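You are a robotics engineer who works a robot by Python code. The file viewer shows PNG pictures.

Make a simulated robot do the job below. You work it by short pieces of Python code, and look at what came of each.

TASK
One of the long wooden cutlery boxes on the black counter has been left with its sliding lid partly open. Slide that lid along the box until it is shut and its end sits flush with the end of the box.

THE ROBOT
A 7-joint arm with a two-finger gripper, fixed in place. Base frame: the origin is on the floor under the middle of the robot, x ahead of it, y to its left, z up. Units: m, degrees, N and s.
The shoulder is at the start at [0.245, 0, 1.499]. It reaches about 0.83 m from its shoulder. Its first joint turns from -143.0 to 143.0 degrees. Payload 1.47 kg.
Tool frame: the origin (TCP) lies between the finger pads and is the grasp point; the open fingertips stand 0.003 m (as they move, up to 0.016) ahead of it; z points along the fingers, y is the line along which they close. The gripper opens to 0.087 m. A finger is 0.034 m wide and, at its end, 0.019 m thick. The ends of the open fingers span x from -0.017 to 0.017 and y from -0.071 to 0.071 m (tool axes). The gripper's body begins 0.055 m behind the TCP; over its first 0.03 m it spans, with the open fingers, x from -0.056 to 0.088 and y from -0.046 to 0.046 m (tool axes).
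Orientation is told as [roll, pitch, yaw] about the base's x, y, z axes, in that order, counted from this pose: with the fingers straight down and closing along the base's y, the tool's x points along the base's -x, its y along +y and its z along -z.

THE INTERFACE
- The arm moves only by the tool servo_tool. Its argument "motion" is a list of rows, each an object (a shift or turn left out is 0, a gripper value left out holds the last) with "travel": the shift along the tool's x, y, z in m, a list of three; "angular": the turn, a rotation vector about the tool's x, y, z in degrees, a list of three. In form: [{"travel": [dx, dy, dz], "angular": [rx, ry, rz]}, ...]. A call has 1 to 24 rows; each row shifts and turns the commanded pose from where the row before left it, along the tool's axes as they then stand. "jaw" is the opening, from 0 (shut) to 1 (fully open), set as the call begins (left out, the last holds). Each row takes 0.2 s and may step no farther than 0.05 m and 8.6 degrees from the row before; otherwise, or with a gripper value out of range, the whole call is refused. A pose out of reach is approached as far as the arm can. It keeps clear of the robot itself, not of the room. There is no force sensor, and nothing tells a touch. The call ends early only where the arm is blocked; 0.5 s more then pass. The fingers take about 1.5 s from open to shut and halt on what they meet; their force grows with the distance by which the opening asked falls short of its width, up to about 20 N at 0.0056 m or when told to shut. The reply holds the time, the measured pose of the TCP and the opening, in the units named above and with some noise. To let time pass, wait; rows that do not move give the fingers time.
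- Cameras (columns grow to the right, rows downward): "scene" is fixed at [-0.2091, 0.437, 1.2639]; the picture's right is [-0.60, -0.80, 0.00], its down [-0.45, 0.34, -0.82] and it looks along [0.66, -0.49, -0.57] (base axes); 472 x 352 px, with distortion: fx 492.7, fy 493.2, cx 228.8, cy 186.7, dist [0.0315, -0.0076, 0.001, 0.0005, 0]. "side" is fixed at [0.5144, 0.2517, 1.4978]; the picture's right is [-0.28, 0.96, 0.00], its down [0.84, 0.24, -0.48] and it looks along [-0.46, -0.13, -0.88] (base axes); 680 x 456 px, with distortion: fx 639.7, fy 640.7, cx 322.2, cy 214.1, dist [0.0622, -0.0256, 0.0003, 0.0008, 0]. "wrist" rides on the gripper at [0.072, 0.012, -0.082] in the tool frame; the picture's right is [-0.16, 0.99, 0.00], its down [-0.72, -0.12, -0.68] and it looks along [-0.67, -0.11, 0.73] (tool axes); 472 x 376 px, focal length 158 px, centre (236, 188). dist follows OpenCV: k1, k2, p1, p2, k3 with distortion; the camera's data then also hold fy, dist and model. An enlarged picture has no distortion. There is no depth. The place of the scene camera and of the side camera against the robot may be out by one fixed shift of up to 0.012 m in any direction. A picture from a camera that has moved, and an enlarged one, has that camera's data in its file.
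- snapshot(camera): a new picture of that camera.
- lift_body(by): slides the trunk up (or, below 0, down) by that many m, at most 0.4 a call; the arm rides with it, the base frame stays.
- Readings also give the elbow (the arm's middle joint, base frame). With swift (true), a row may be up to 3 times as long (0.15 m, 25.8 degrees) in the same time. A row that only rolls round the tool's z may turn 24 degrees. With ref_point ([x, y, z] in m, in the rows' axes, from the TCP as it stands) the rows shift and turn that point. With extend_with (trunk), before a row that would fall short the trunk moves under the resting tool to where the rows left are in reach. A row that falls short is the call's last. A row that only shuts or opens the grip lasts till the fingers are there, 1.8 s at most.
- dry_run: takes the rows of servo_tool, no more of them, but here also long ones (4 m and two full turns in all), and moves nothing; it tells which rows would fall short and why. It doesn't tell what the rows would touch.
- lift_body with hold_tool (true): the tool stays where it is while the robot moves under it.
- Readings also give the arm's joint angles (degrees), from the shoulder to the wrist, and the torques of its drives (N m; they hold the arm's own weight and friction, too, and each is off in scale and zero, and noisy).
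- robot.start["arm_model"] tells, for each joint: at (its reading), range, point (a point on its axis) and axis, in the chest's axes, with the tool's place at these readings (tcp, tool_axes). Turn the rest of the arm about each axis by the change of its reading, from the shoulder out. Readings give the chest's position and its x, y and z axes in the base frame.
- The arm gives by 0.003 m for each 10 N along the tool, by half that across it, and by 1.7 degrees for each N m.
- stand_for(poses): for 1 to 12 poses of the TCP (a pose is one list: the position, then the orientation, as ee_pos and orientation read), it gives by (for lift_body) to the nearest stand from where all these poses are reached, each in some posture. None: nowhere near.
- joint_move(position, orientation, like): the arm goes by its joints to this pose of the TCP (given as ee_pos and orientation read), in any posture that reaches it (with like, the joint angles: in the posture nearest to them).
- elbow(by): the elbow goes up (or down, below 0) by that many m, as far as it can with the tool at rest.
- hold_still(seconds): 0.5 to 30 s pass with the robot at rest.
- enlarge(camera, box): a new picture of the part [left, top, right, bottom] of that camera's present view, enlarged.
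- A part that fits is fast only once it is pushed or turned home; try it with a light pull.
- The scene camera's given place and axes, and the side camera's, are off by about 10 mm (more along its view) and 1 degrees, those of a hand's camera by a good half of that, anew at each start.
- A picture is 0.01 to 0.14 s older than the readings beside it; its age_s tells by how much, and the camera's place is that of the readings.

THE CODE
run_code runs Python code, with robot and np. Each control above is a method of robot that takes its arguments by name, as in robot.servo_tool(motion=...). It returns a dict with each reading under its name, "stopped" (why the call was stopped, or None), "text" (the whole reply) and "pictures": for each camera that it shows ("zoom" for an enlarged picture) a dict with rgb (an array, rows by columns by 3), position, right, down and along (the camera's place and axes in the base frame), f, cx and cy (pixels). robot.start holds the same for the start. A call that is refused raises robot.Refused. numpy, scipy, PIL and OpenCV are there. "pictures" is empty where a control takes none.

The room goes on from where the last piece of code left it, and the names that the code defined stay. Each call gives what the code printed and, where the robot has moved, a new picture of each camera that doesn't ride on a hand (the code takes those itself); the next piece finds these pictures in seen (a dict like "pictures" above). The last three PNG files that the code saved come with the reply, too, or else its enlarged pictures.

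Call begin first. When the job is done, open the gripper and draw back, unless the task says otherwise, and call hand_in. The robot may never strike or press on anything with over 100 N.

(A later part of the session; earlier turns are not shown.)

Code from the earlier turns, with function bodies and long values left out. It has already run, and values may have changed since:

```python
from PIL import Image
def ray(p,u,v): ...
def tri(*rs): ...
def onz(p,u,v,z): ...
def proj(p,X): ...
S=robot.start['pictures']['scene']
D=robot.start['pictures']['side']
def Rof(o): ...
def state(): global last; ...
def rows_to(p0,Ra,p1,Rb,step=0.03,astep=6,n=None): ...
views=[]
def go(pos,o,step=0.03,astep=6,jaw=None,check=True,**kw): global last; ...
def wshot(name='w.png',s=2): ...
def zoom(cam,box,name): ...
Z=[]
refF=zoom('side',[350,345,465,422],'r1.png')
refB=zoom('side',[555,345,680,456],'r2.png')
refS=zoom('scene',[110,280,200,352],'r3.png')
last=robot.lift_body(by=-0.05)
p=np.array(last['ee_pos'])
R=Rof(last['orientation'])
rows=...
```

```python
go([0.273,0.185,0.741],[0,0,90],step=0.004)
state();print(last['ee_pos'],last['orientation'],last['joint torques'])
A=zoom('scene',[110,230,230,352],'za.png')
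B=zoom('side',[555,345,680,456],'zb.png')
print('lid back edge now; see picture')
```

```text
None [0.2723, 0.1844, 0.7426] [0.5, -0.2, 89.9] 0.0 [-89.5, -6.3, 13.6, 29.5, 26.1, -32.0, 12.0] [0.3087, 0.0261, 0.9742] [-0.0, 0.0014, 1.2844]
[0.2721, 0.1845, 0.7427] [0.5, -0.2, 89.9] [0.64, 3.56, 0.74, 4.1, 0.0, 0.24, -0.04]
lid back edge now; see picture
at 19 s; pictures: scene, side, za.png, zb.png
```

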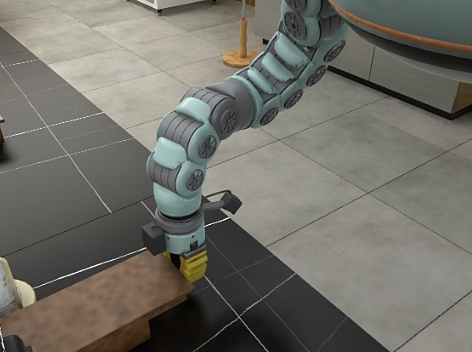

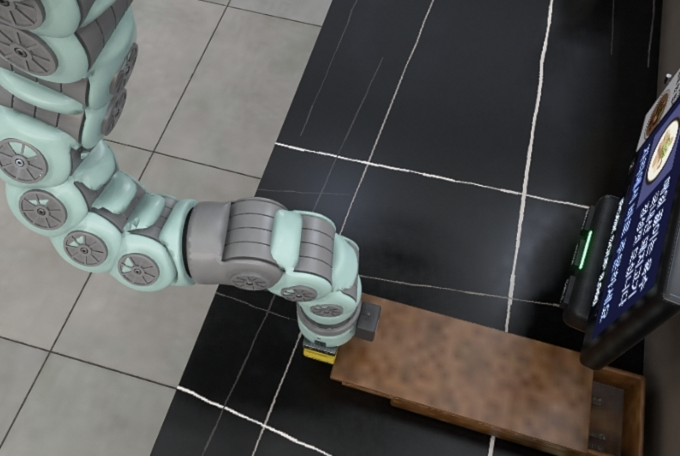

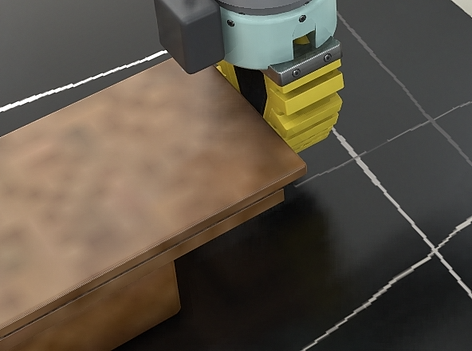

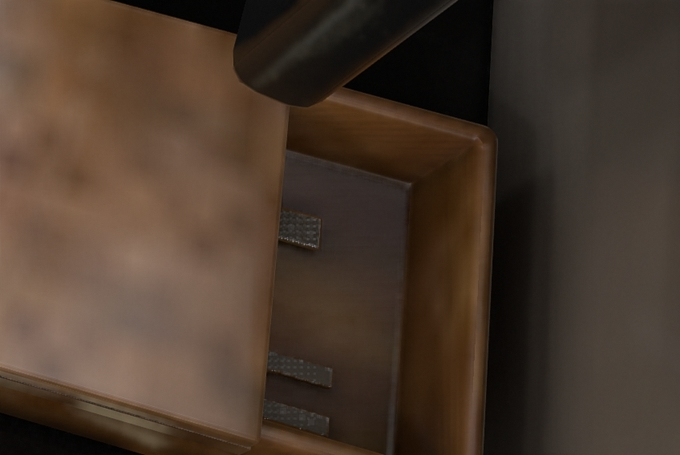

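```python
print('lid back',onz(B,288,110,0.757),onz(B,260,440,0.757))
go([0.273,0.232,0.740],[0,0,90],step=0.004)
state();print(last['ee_pos'],last['orientation'],last['joint torques'])
A=zoom('scene',[110,280,200,352],'za.png')
B=zoom('side',[555,345,680,456],'zb.png')
C=zoom('side',[350,345,465,422],'zc.png')
```

```text
lid back [0.2328 0.4952 0.757 ] [0.3245 0.4953 0.757 ]
None [0.2743, 0.2345, 0.7397] [0.1, -0.1, 90.0] 0.0 [-94.0, -2.5, 12.4, 26.2, 24.7, -32.0, 10.2] [0.304, 0.0747, 0.969] [-0.0, 0.0015, 1.2844]
[0.2745, 0.234, 0.7397] [0.0, 0.0, 90.0] [0.6, 4.46, 1.06, 3.86, -0.02, -0.01, -0.04]
at 22 s; pictures: scene, side, za.png, zb.png, zc.png
```

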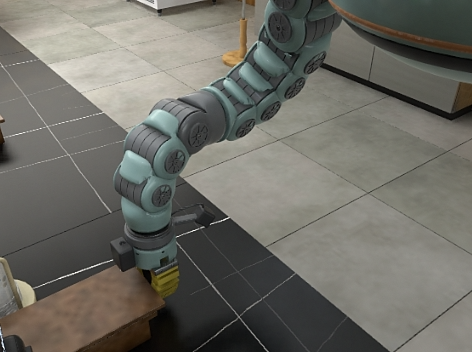

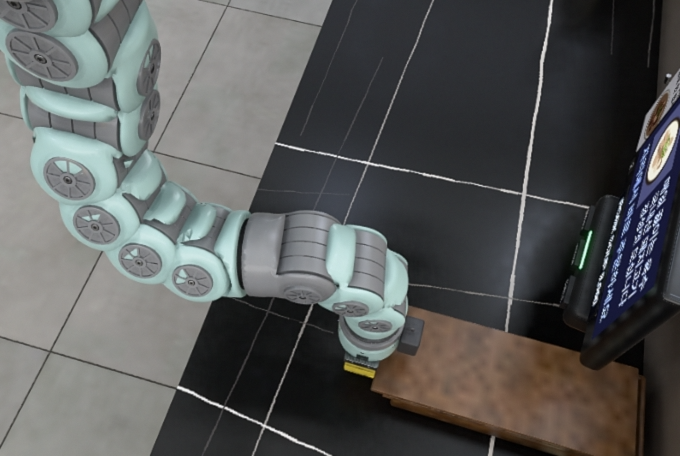

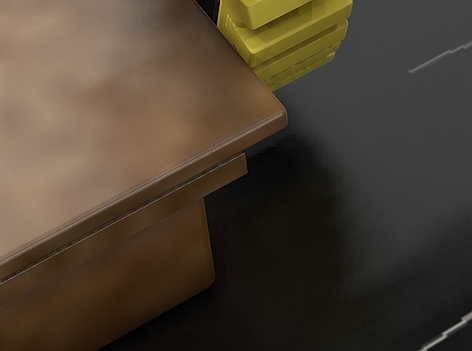

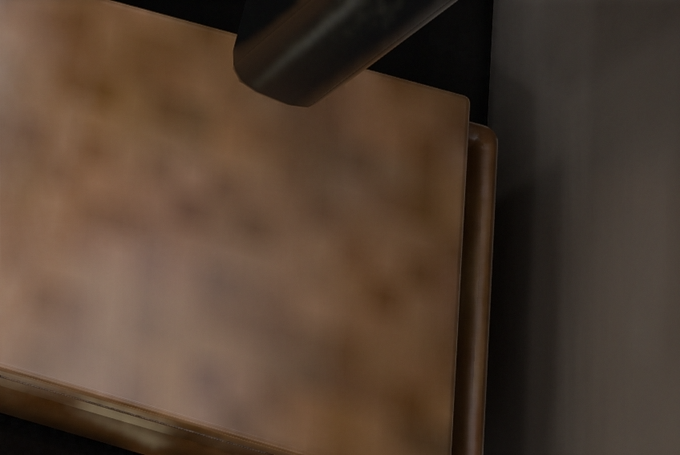

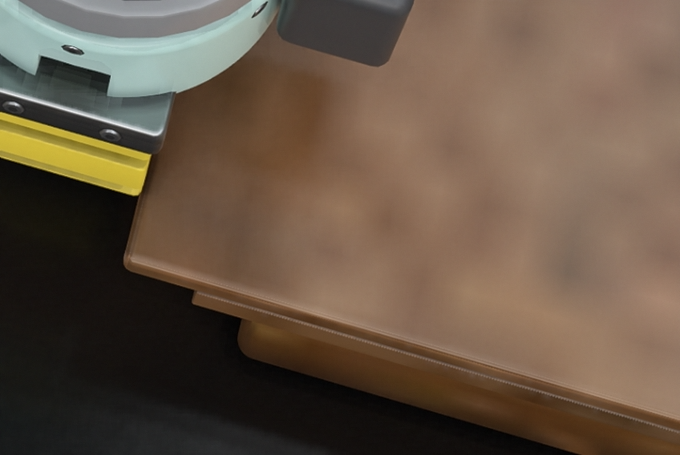

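```python
print('side: lid front',onz(C,124,262,0.757),'tongue',onz(C,193,302,0.74),'box bottom',onz(C,238,345,0.705),'box upper',onz(C,242,320,0.725))
print('lid back',onz(B,470,100,0.757),onz(B,452,450,0.757))
for z_ in (0.735,0.74,0.745,0.75): print('box back',z_,onz(B,497,140,z_),onz(B,484,450,z_))
def onx(p,u,v,x):
    o,d=ray(p,u,v);return o+d*(x-o[0])/d[0]
for xx in (0.212,0.216):
    print('scene lid top',onx(A,286,110,xx),'lid bot',onx(A,288,125,xx),'tongue',onx(A,245,152,xx),onx(A,247,173,xx),'box',onx(A,204,198,xx),onx(A,215,277,xx))
wshot()
```

```text
side: lid front [0.3251 0.2552 0.757 ] tongue [0.3246 0.2702 0.74  ] box bottom [0.3218 0.282  0.705 ] box upper [0.3216 0.2809 0.725 ]
lid back [0.2158 0.5442 0.757 ] [0.313  0.5443 0.757 ]
box back 0.735 [0.2167 0.5609 0.735 ] [0.3046 0.5614 0.735 ]
box back 0.74 [0.2186 0.5589 0.74  ] [0.306  0.5594 0.74  ]
box back 0.745 [0.2206 0.5569 0.745 ] [0.3074 0.5573 0.745 ]
box back 0.75 [0.2225 0.5548 0.75  ] [0.3087 0.5553 0.75  ]
scene lid top [0.212  0.2305 0.7586] lid bot [0.212  0.2304 0.7525] tongue [0.212  0.2442 0.7509] [0.212  0.2443 0.7425] box [0.212  0.2579 0.7417] [0.212  0.2578 0.7085]
scene lid top [0.216  0.2286 0.7538] lid bot [0.216  0.2284 0.7476] tongue [0.216  0.2424 0.746 ] [0.216  0.2425 0.7375] box [0.216  0.2562 0.7367] [0.216  0.2561 0.7032]
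view 5 [0.2629 0.1609 0.8197]
at 22 s; pictures: w.png
```

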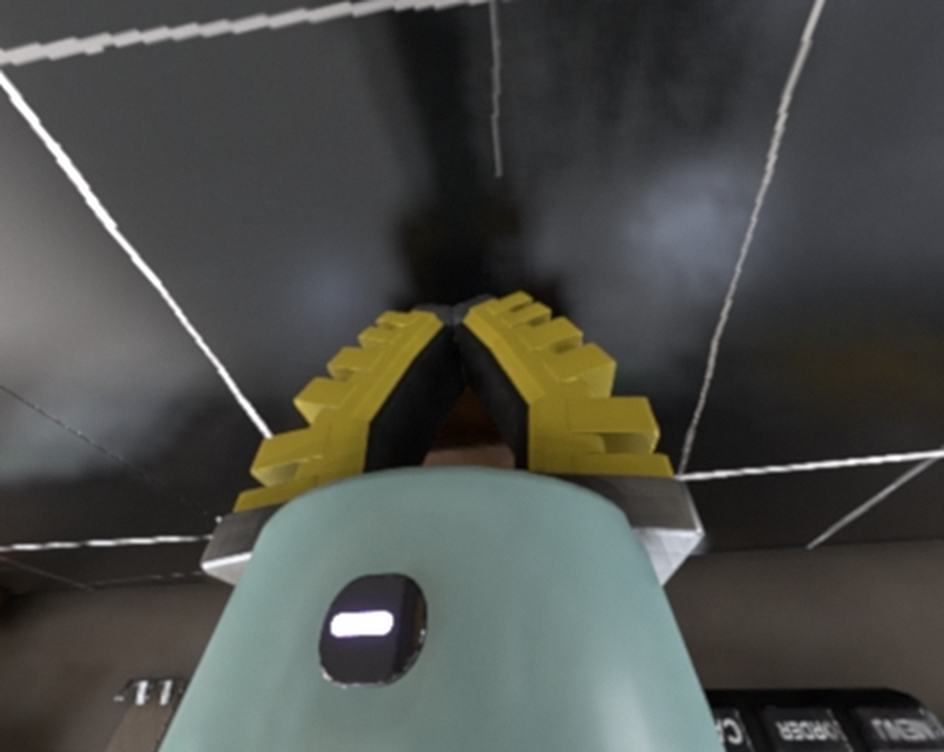

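```python
E=zoom('scene',[0,100,60,170],'za.png')
print('wall foot',onz(B,490,100,0.70))
print('tongue back',onz(refB,105,412,0.74),'lid back',onz(refB,120,402,0.757))
Image.fromarray(views[0]['rgb'][195:300,0:130]).resize((1040,840),Image.BICUBIC).save('zb.png')
F=zoom('wrist',[0,220,100,320],'zc.png')
```

```text
wall foot [0.1911 0.5725 0.7   ]
tongue back [0.3244 0.4597 0.74  ] lid back [0.325  0.4586 0.757 ]
at 22 s; pictures: za.png, zb.png, zc.png
```

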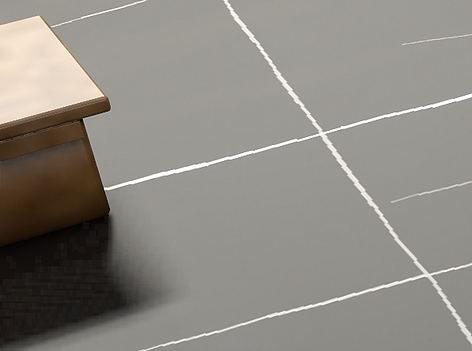

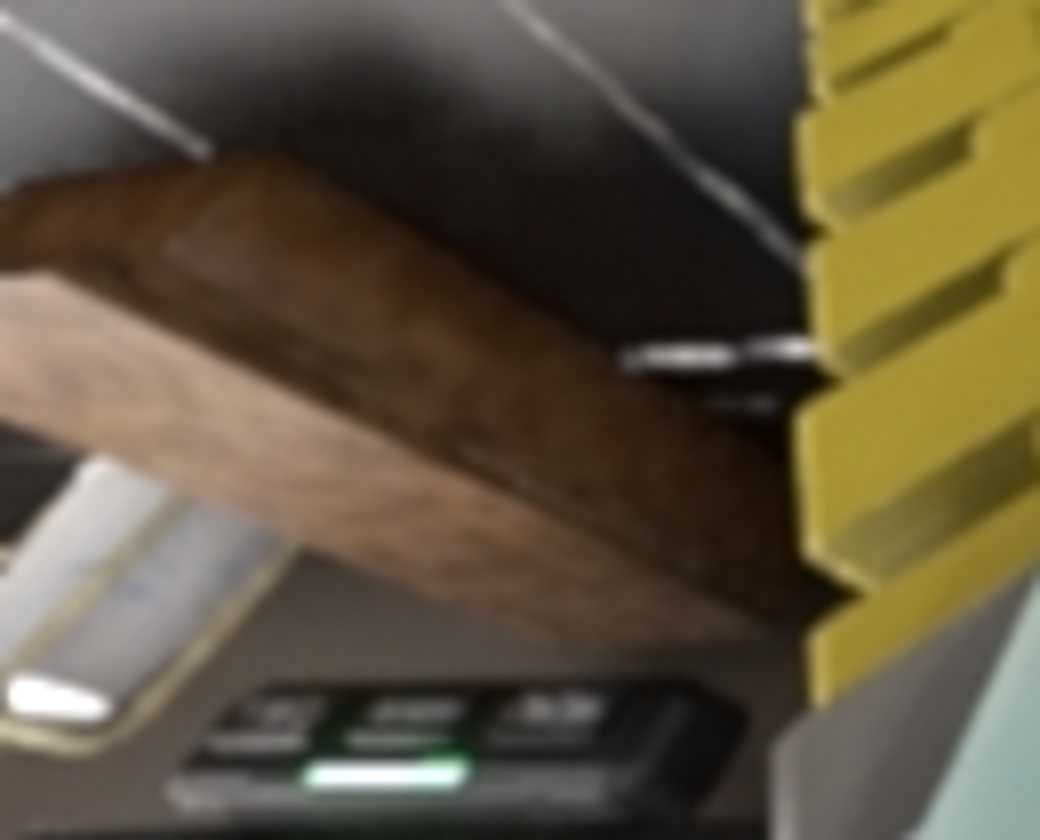

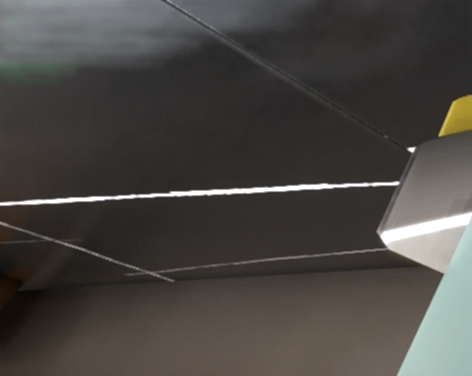

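```python
last=robot.servo_tool(motion=[{'travel':[-0.0015,0,0]}]*6)
state();print(last['ee_pos'],last['orientation'],last['joint torques'])
A=zoom('scene',[110,280,200,352],'za.png')
B=zoom('side',[555,345,680,456],'zb.png')
C=zoom('side',[350,345,465,422],'zc.png')
```

```text
[0.2738, 0.2425, 0.739] [0.0, 0.0, 90.0] [0.56, 4.71, 1.15, 3.81, -0.01, -0.02, -0.05]
at 24 s; pictures: scene, side, za.png, zb.png, zc.png
```

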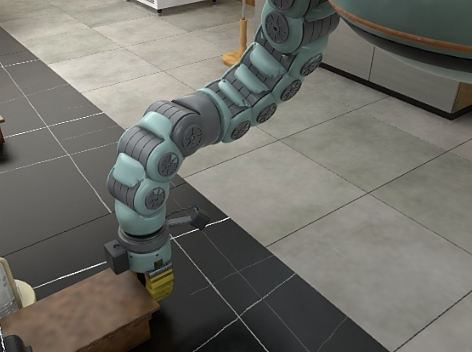

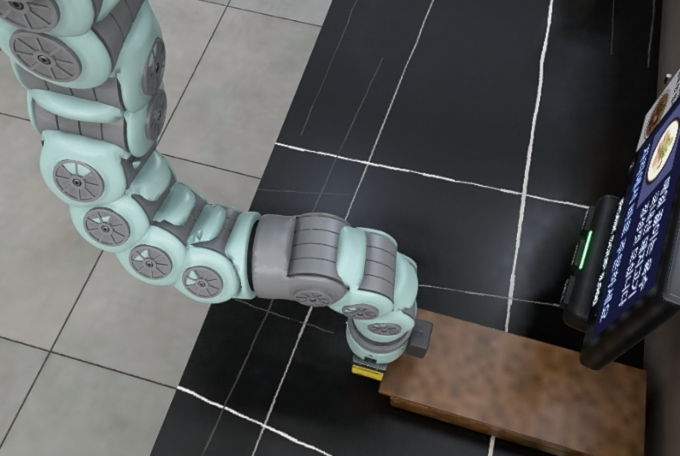

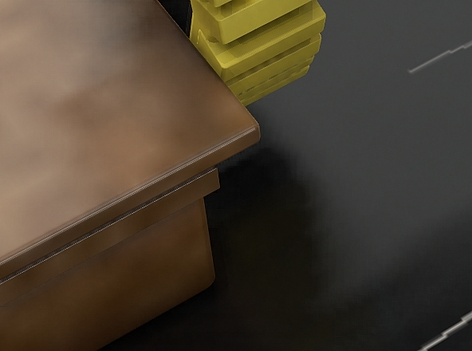

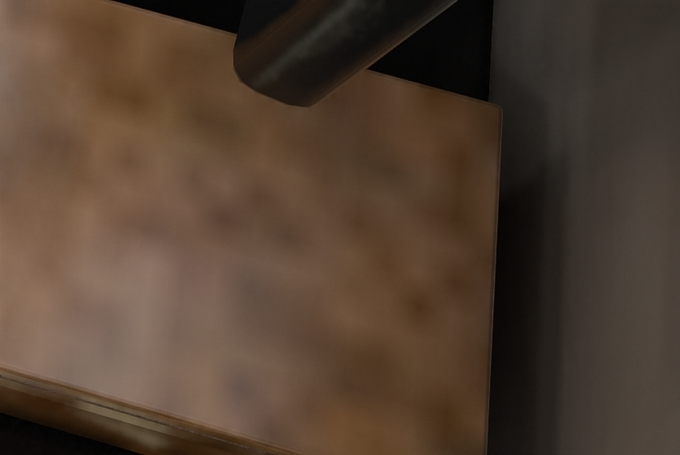

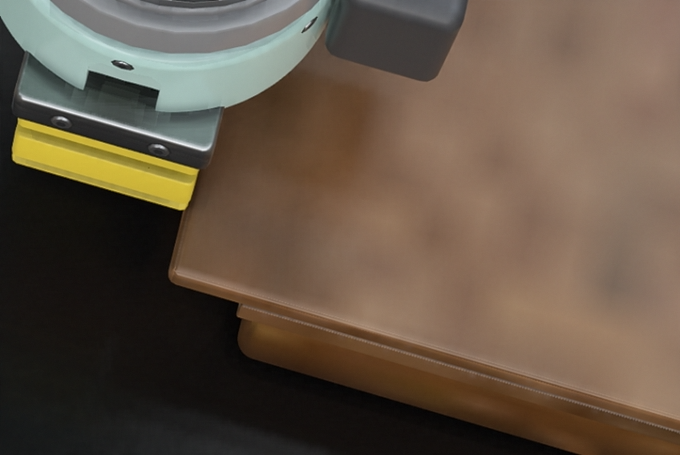

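```python
print('lid front',onz(C,169,275,0.757),'runner',onz(C,237,315,0.74),'back',onz(B,503,108,0.757))
last=robot.servo_tool(motion=[{'travel':[-0.0009,0,0]}]*4)
state();print(last['ee_pos'],last['orientation'],last['joint torques'])
A=zoom('scene',[110,280,200,352],'za.png')
B=zoom('side',[555,345,680,456],'zb.png')
C=zoom('side',[350,345,465,422],'zc.png')
```

```text
lid front [0.3251 0.2642 0.757 ] runner [0.3247 0.2791 0.74  ] back [0.2155 0.5532 0.757 ]
[0.2739, 0.2443, 0.7377] [0.0, 0.0, 90.0] [0.64, 4.79, 1.12, 3.86, -0.01, 0.0, -0.04]
at 26 s; pictures: scene, side, za.png, zb.png, zc.png
```

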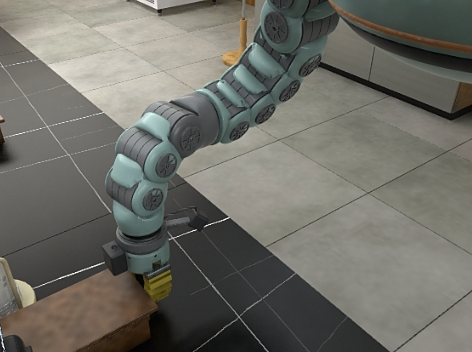

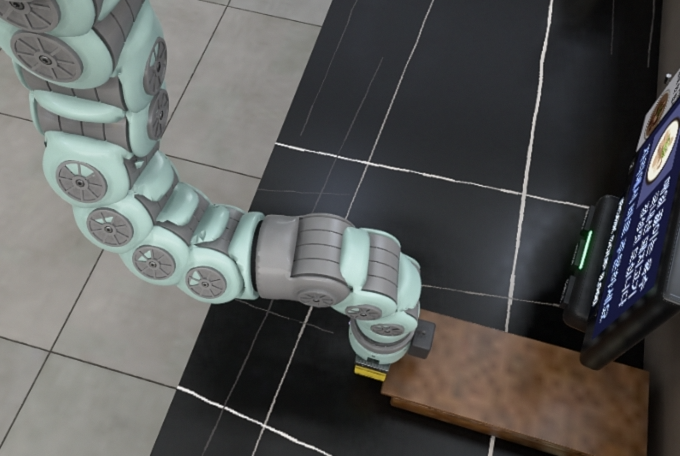

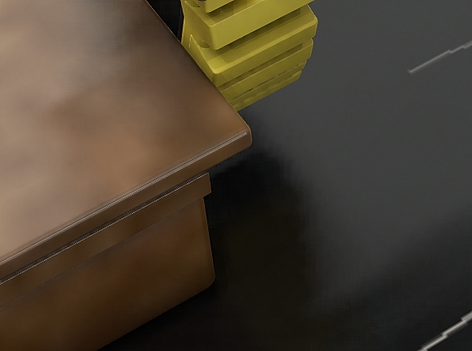

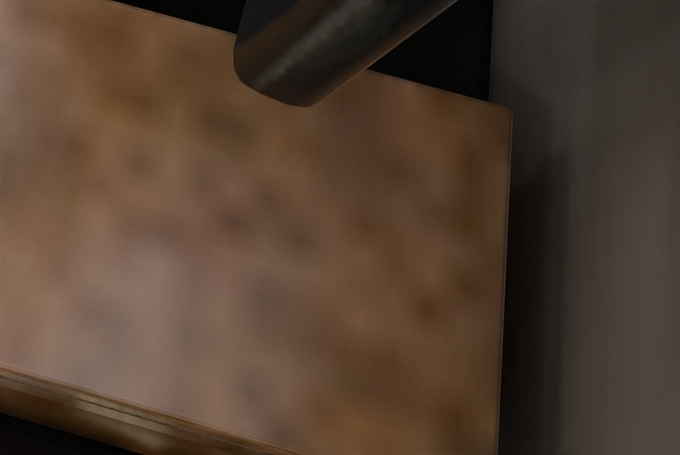

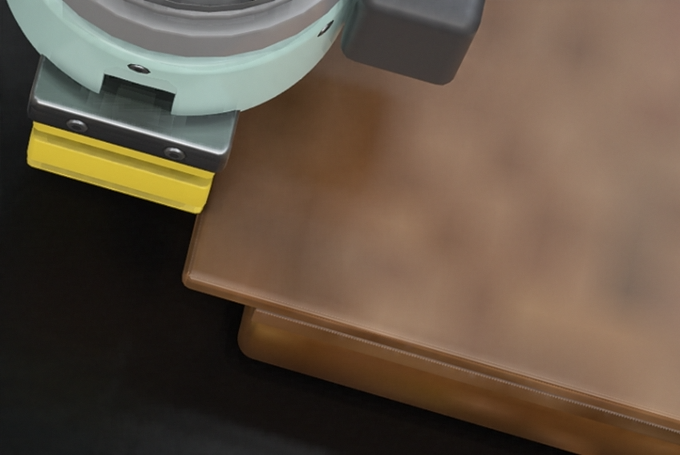

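```python
def big(cam,box,name,crop=None,s=3,gamma=0.6):
    p=robot.enlarge(camera=cam,box=box)['pictures']['zoom']
    im=(255*(p['rgb']/255.)**gamma).astype('uint8')
    if crop: im=im[crop[1]:crop[3],crop[0]:crop[2]]
    Image.fromarray(im).resize((im.shape[1]*s,im.shape[0]*s),Image.BICUBIC).save(name);print(p['f'],p['rgb'].shape);return p
P1=big('scene',[120,292,180,337],'za.png',s=2)
P2=big('scene',[0,105,60,150],'zb.png',s=2)
P3=big('side',[365,378,425,418],'zc.png',s=1)
```

```text
3868.9 (351, 472, 3)
3854.3 (351, 472, 3)
7288.3 (455, 680, 3)
at 26 s; pictures: za.png, zb.png, zc.png
```

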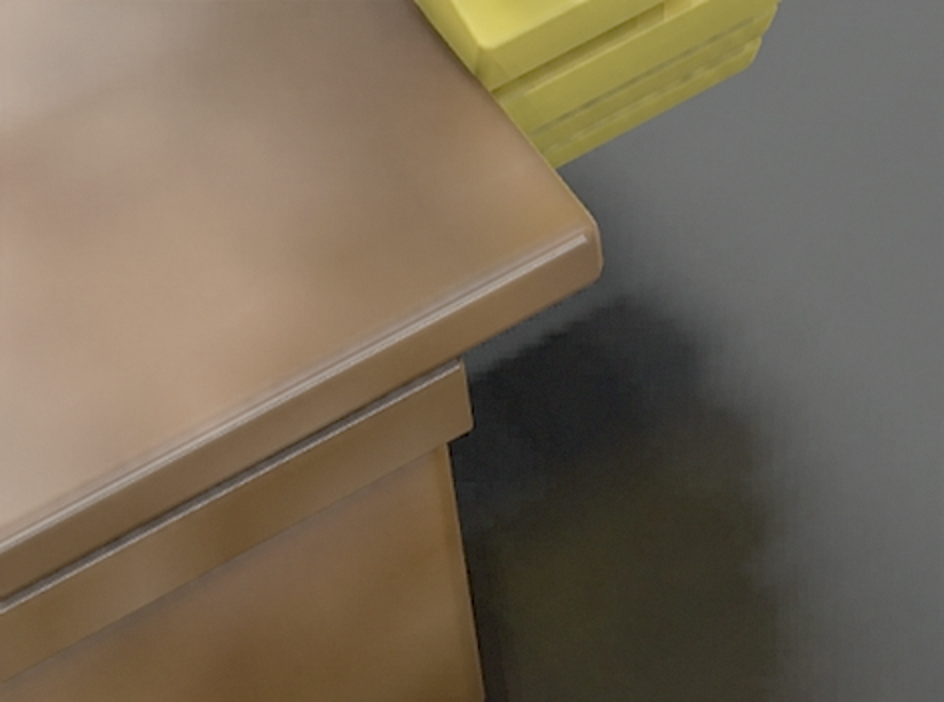

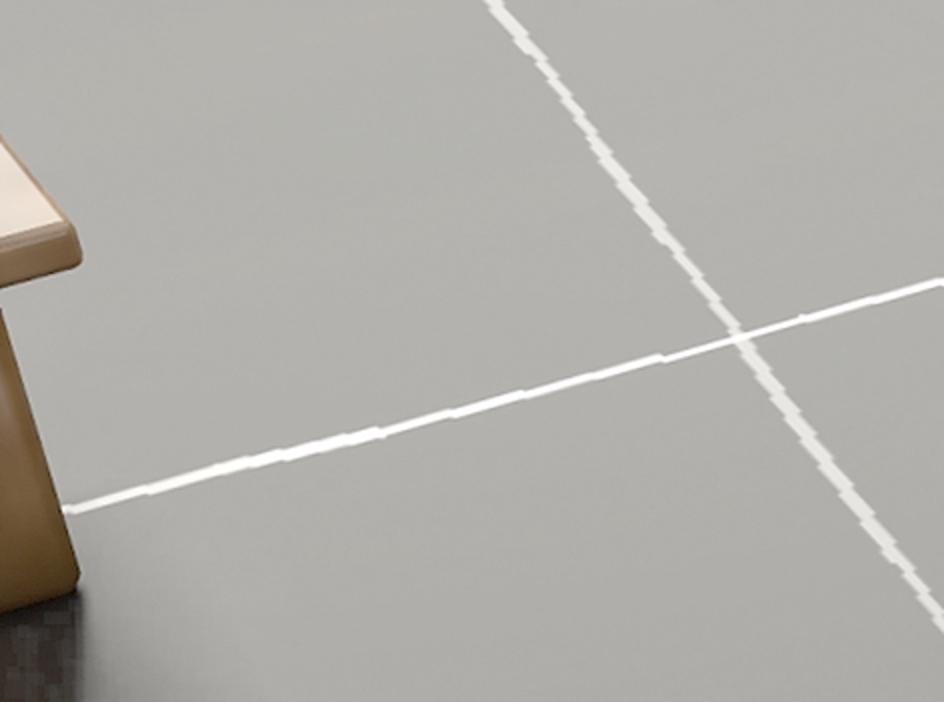

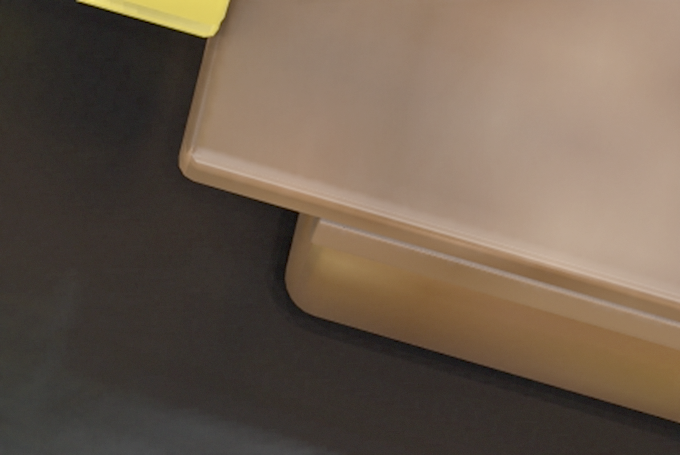

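```python
P2=big('scene',[0,105,30,165],'zb.png',crop=[0,0,200,220],s=4,gamma=0.5)
print(P2['cx'],P2['cy'])
```

```text
2896.2 (351, 472, 3)
1474.9 477.8
at 26 s; pictures: zb.png
```

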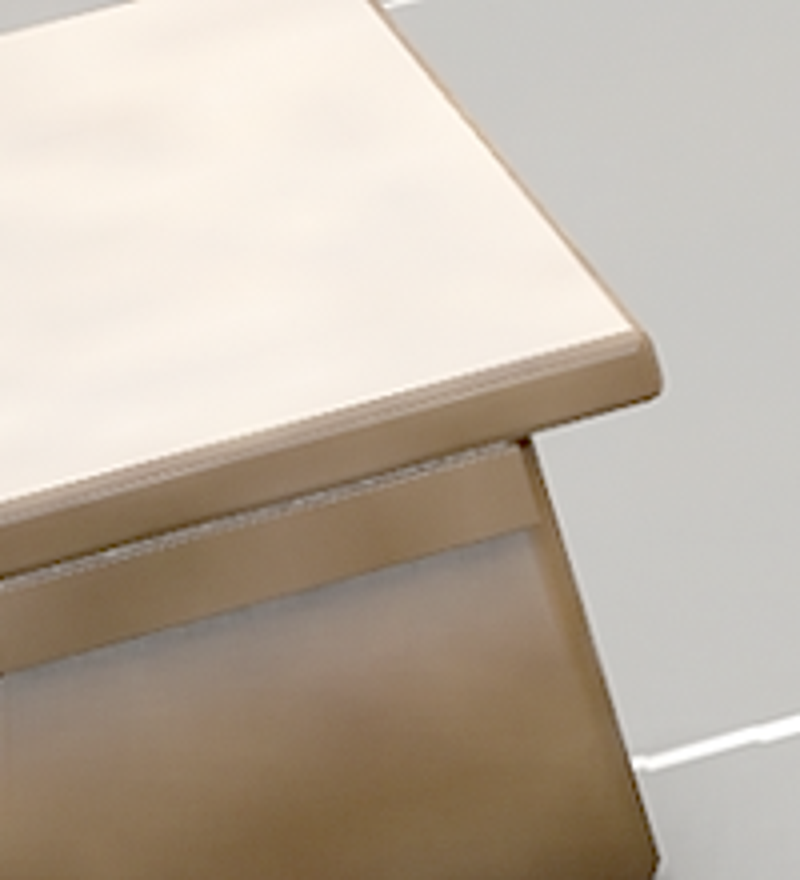

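```python
def meas(P,s,lid,run,box):
    L=onz(P,lid[0]/s,lid[1]/s,0.7515);x=L[0]
    r=onx(P,run[0]/s,run[1]/s,x);b=onx(P,box[0]/s,box[1]/s,x+0.0035)
    o,d=ray(P,box[0]/s,box[1]/s);h=d[:2]/np.linalg.norm(d[:2])
    print('lid',L,'runner',r,'box',b,'dir',h,'lip',b[1]-L[1],'runner inset',r[1]-b[1])
meas(P2,4,(662,388),(541,522),(590,615))
meas(P1,2,(603,268),(472,427),(462,530))
print(onz(B,513,111,0.757),onz(refB,497,140,0.747))
```

```text
lid [0.9018 0.2422 0.7515] runner [0.9018 0.2561 0.7413] box [0.9053 0.2537 0.7289] dir [ 0.9867 -0.1623] lip 0.011470247043396942 runner inset 0.002478229676177779
lid [0.2133 0.2411 0.7515] runner [0.2133 0.255  0.7409] box [0.2168 0.2557 0.7247] dir [ 0.9201 -0.3918] lip 0.014578051451147322 runner inset -0.0006944172641647484
[0.2156 0.5559 0.757 ] [0.2214 0.556  0.747 ]
at 26 s; pictures: none, as the robot has not moved
```

```python
last=robot.servo_tool(motion=[{'travel':[-0.0009,0,0]}]*3)
state();print(last['ee_pos'],last['orientation'],last['joint torques'])
P1=big('scene',[120,292,180,337],'za.png',s=2)
B=zoom('side',[555,345,680,456],'zb.png')
P3=big('side',[365,378,425,418],'zc.png',s=1)
```

```text
[0.2754, 0.2477, 0.7392] [0.0, 0.0, 90.0] [0.5, 4.86, 1.17, 4.03, -0.01, 0.01, -0.05]
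3868.9 (351, 472, 3)
7288.3 (455, 680, 3)
at 27 s; pictures: scene, side, za.png, zb.png, zc.png
```

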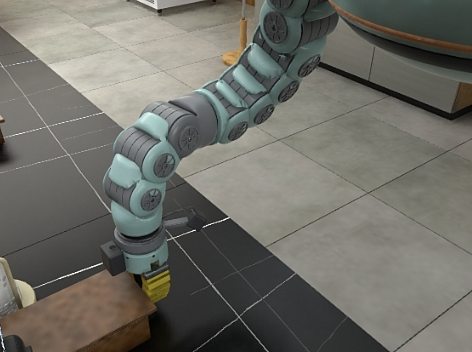

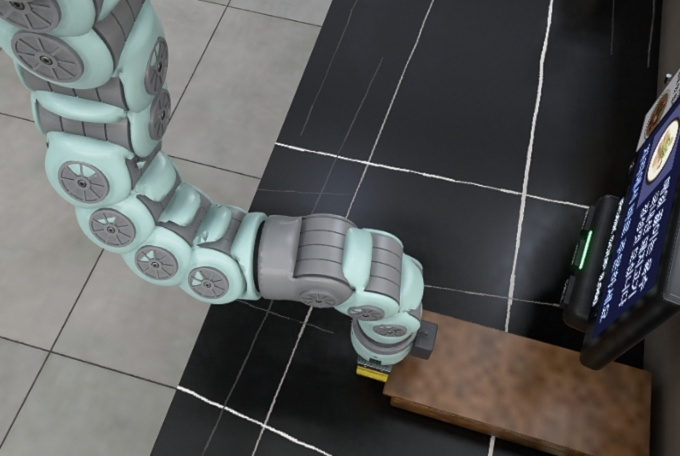

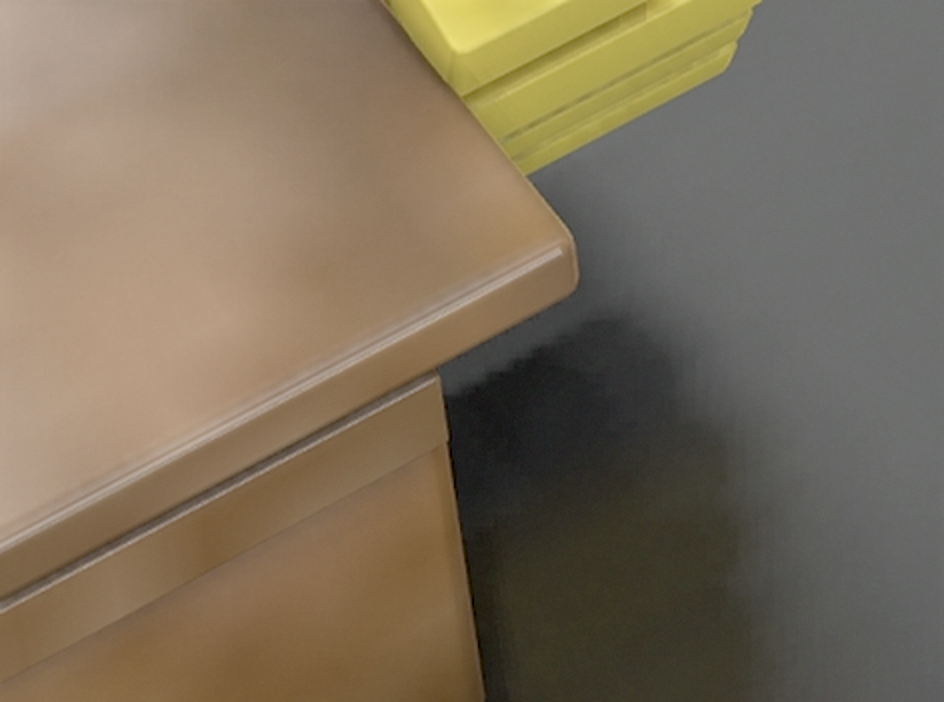

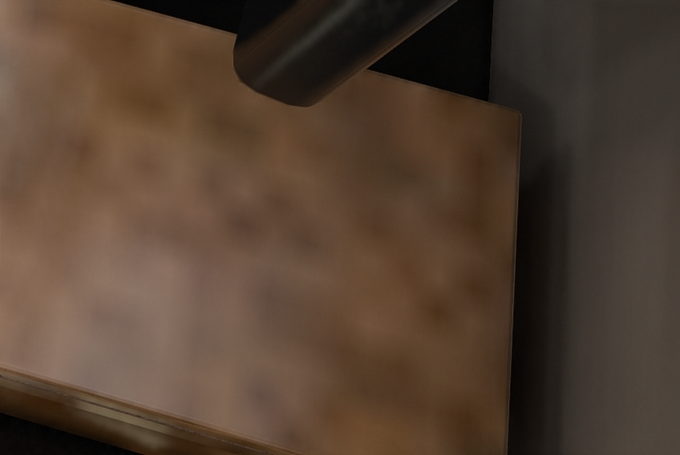

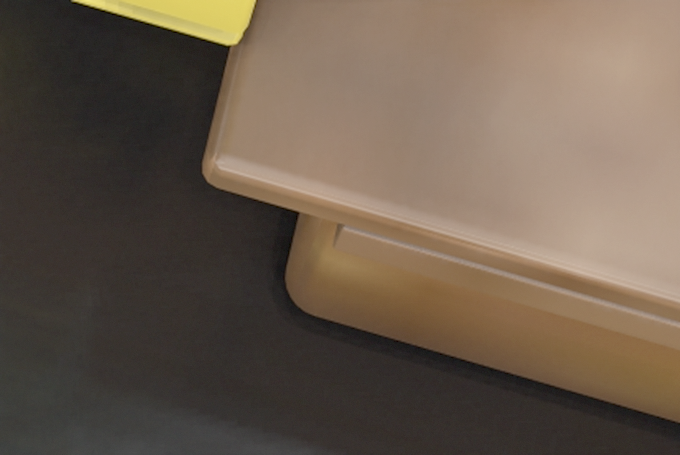

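```python
meas(P1,2,(579,281),(448,440),(462,530))
print('lid back',onz(B,522,113,0.757),'box side edge',[onz(refB,400,103,z_) for z_ in (0.742,0.748)],'lid side edge',onz(B,400,78,0.757))
last=robot.servo_tool(motion=[{'travel':[0.005,0,0]}]*2+[{'travel':[0.015,0,0]}]*4)
print(last['ee_pos'])
last=robot.lift_body(by=0.06)
last=robot.servo_tool(motion=[{}],jaw=1)
state();print(last['ee_pos'],last['orientation'],last['gripper_width'])
P1=big('scene',[120,292,180,337],'za.png',s=2)
B=zoom('side',[360,290,680,456],'zb.png')
wshot()
```

```text
lid [0.2132 0.2435 0.7515] runner [0.2132 0.2573 0.7409] box [0.2167 0.2557 0.7247] dir [ 0.9201 -0.3918] lip 0.012210517850427177 runner inset 0.001645302124108794
lid back [0.2155 0.5584 0.757 ] box side edge [array([0.2162, 0.5308, 0.742 ]), array([0.2185, 0.5286, 0.748 ])] lid side edge [0.2148 0.5248 0.757 ]
[0.275, 0.1778, 0.7382]
[0.2757, 0.1785, 0.7974] [0.0, -0.1, 89.9] 0.0875
3868.9 (351, 472, 3)
view 6 [0.2632 0.1064 0.8802]
at 32 s; pictures: scene, side, za.png, zb.png, w.png
```

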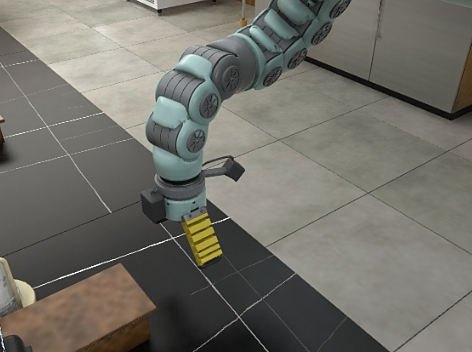

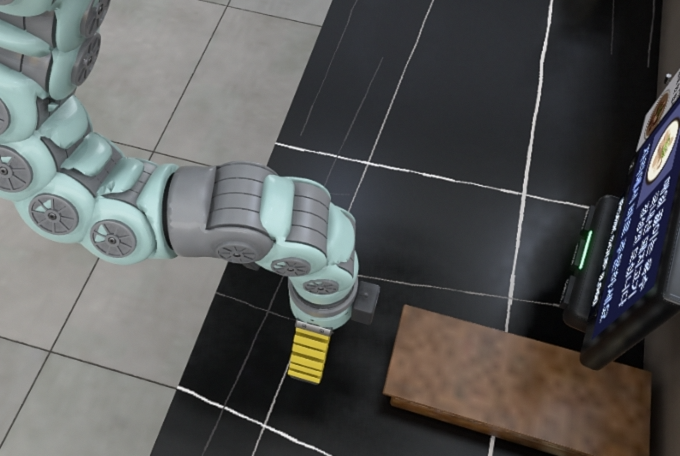

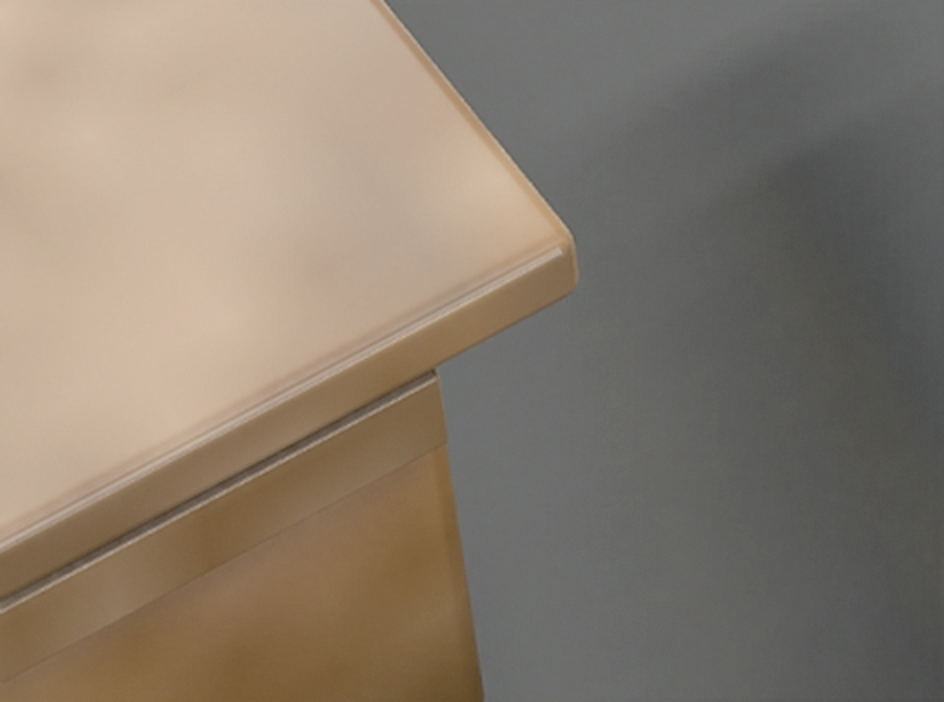

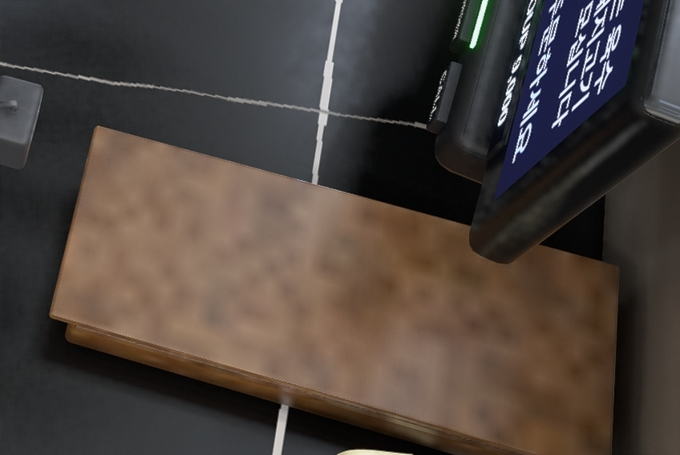

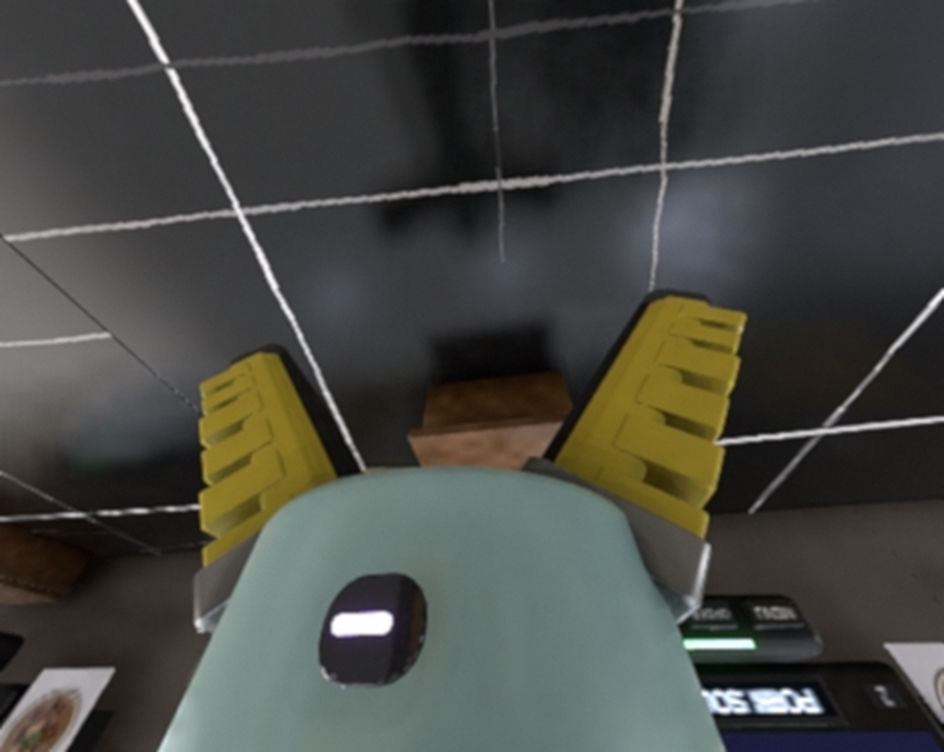

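```python
last=robot.lift_body(by=0.1)
go([0.28,0.13,0.90],[0,0,90],step=0.02)
last=robot.hold_still(seconds=2);print(last['ee_pos'],last['gripper_width'])
P3=big('side',[365,378,425,418],'zc.png',s=1)
```

```text
None [0.2806, 0.1287, 0.8983] [0.1, -0.2, 90.0] 0.0875 [-82.1, -10.3, 16.8, 31.7, 28.4, -30.4, 11.6] [0.312, -0.0293, 1.145] [0.0011, 0.0003, 1.4446]
[0.2804, 0.1285, 0.8991] 0.0875
7288.3 (455, 680, 3)
at 37 s; pictures: scene, side, zc.png
```

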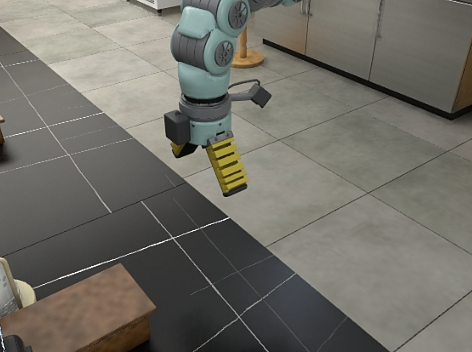

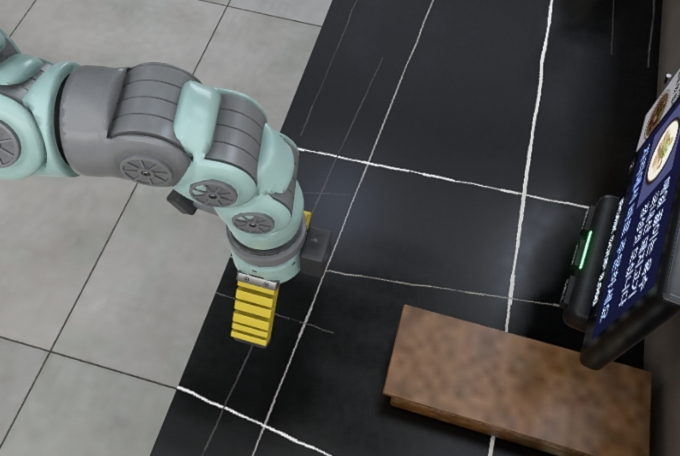

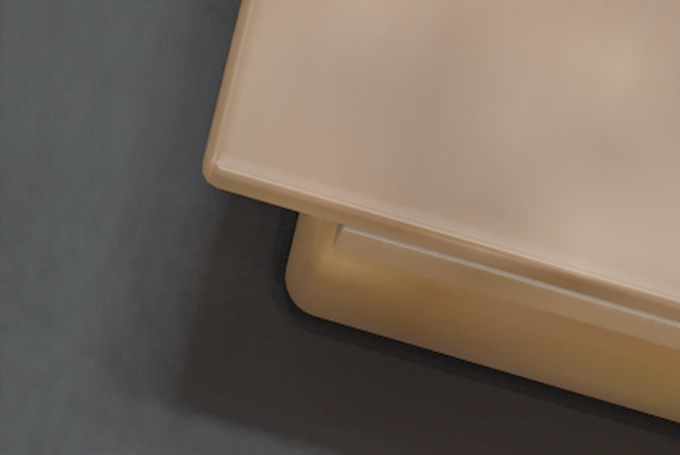

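Request:
hand_in()

```text
Handed in.
```

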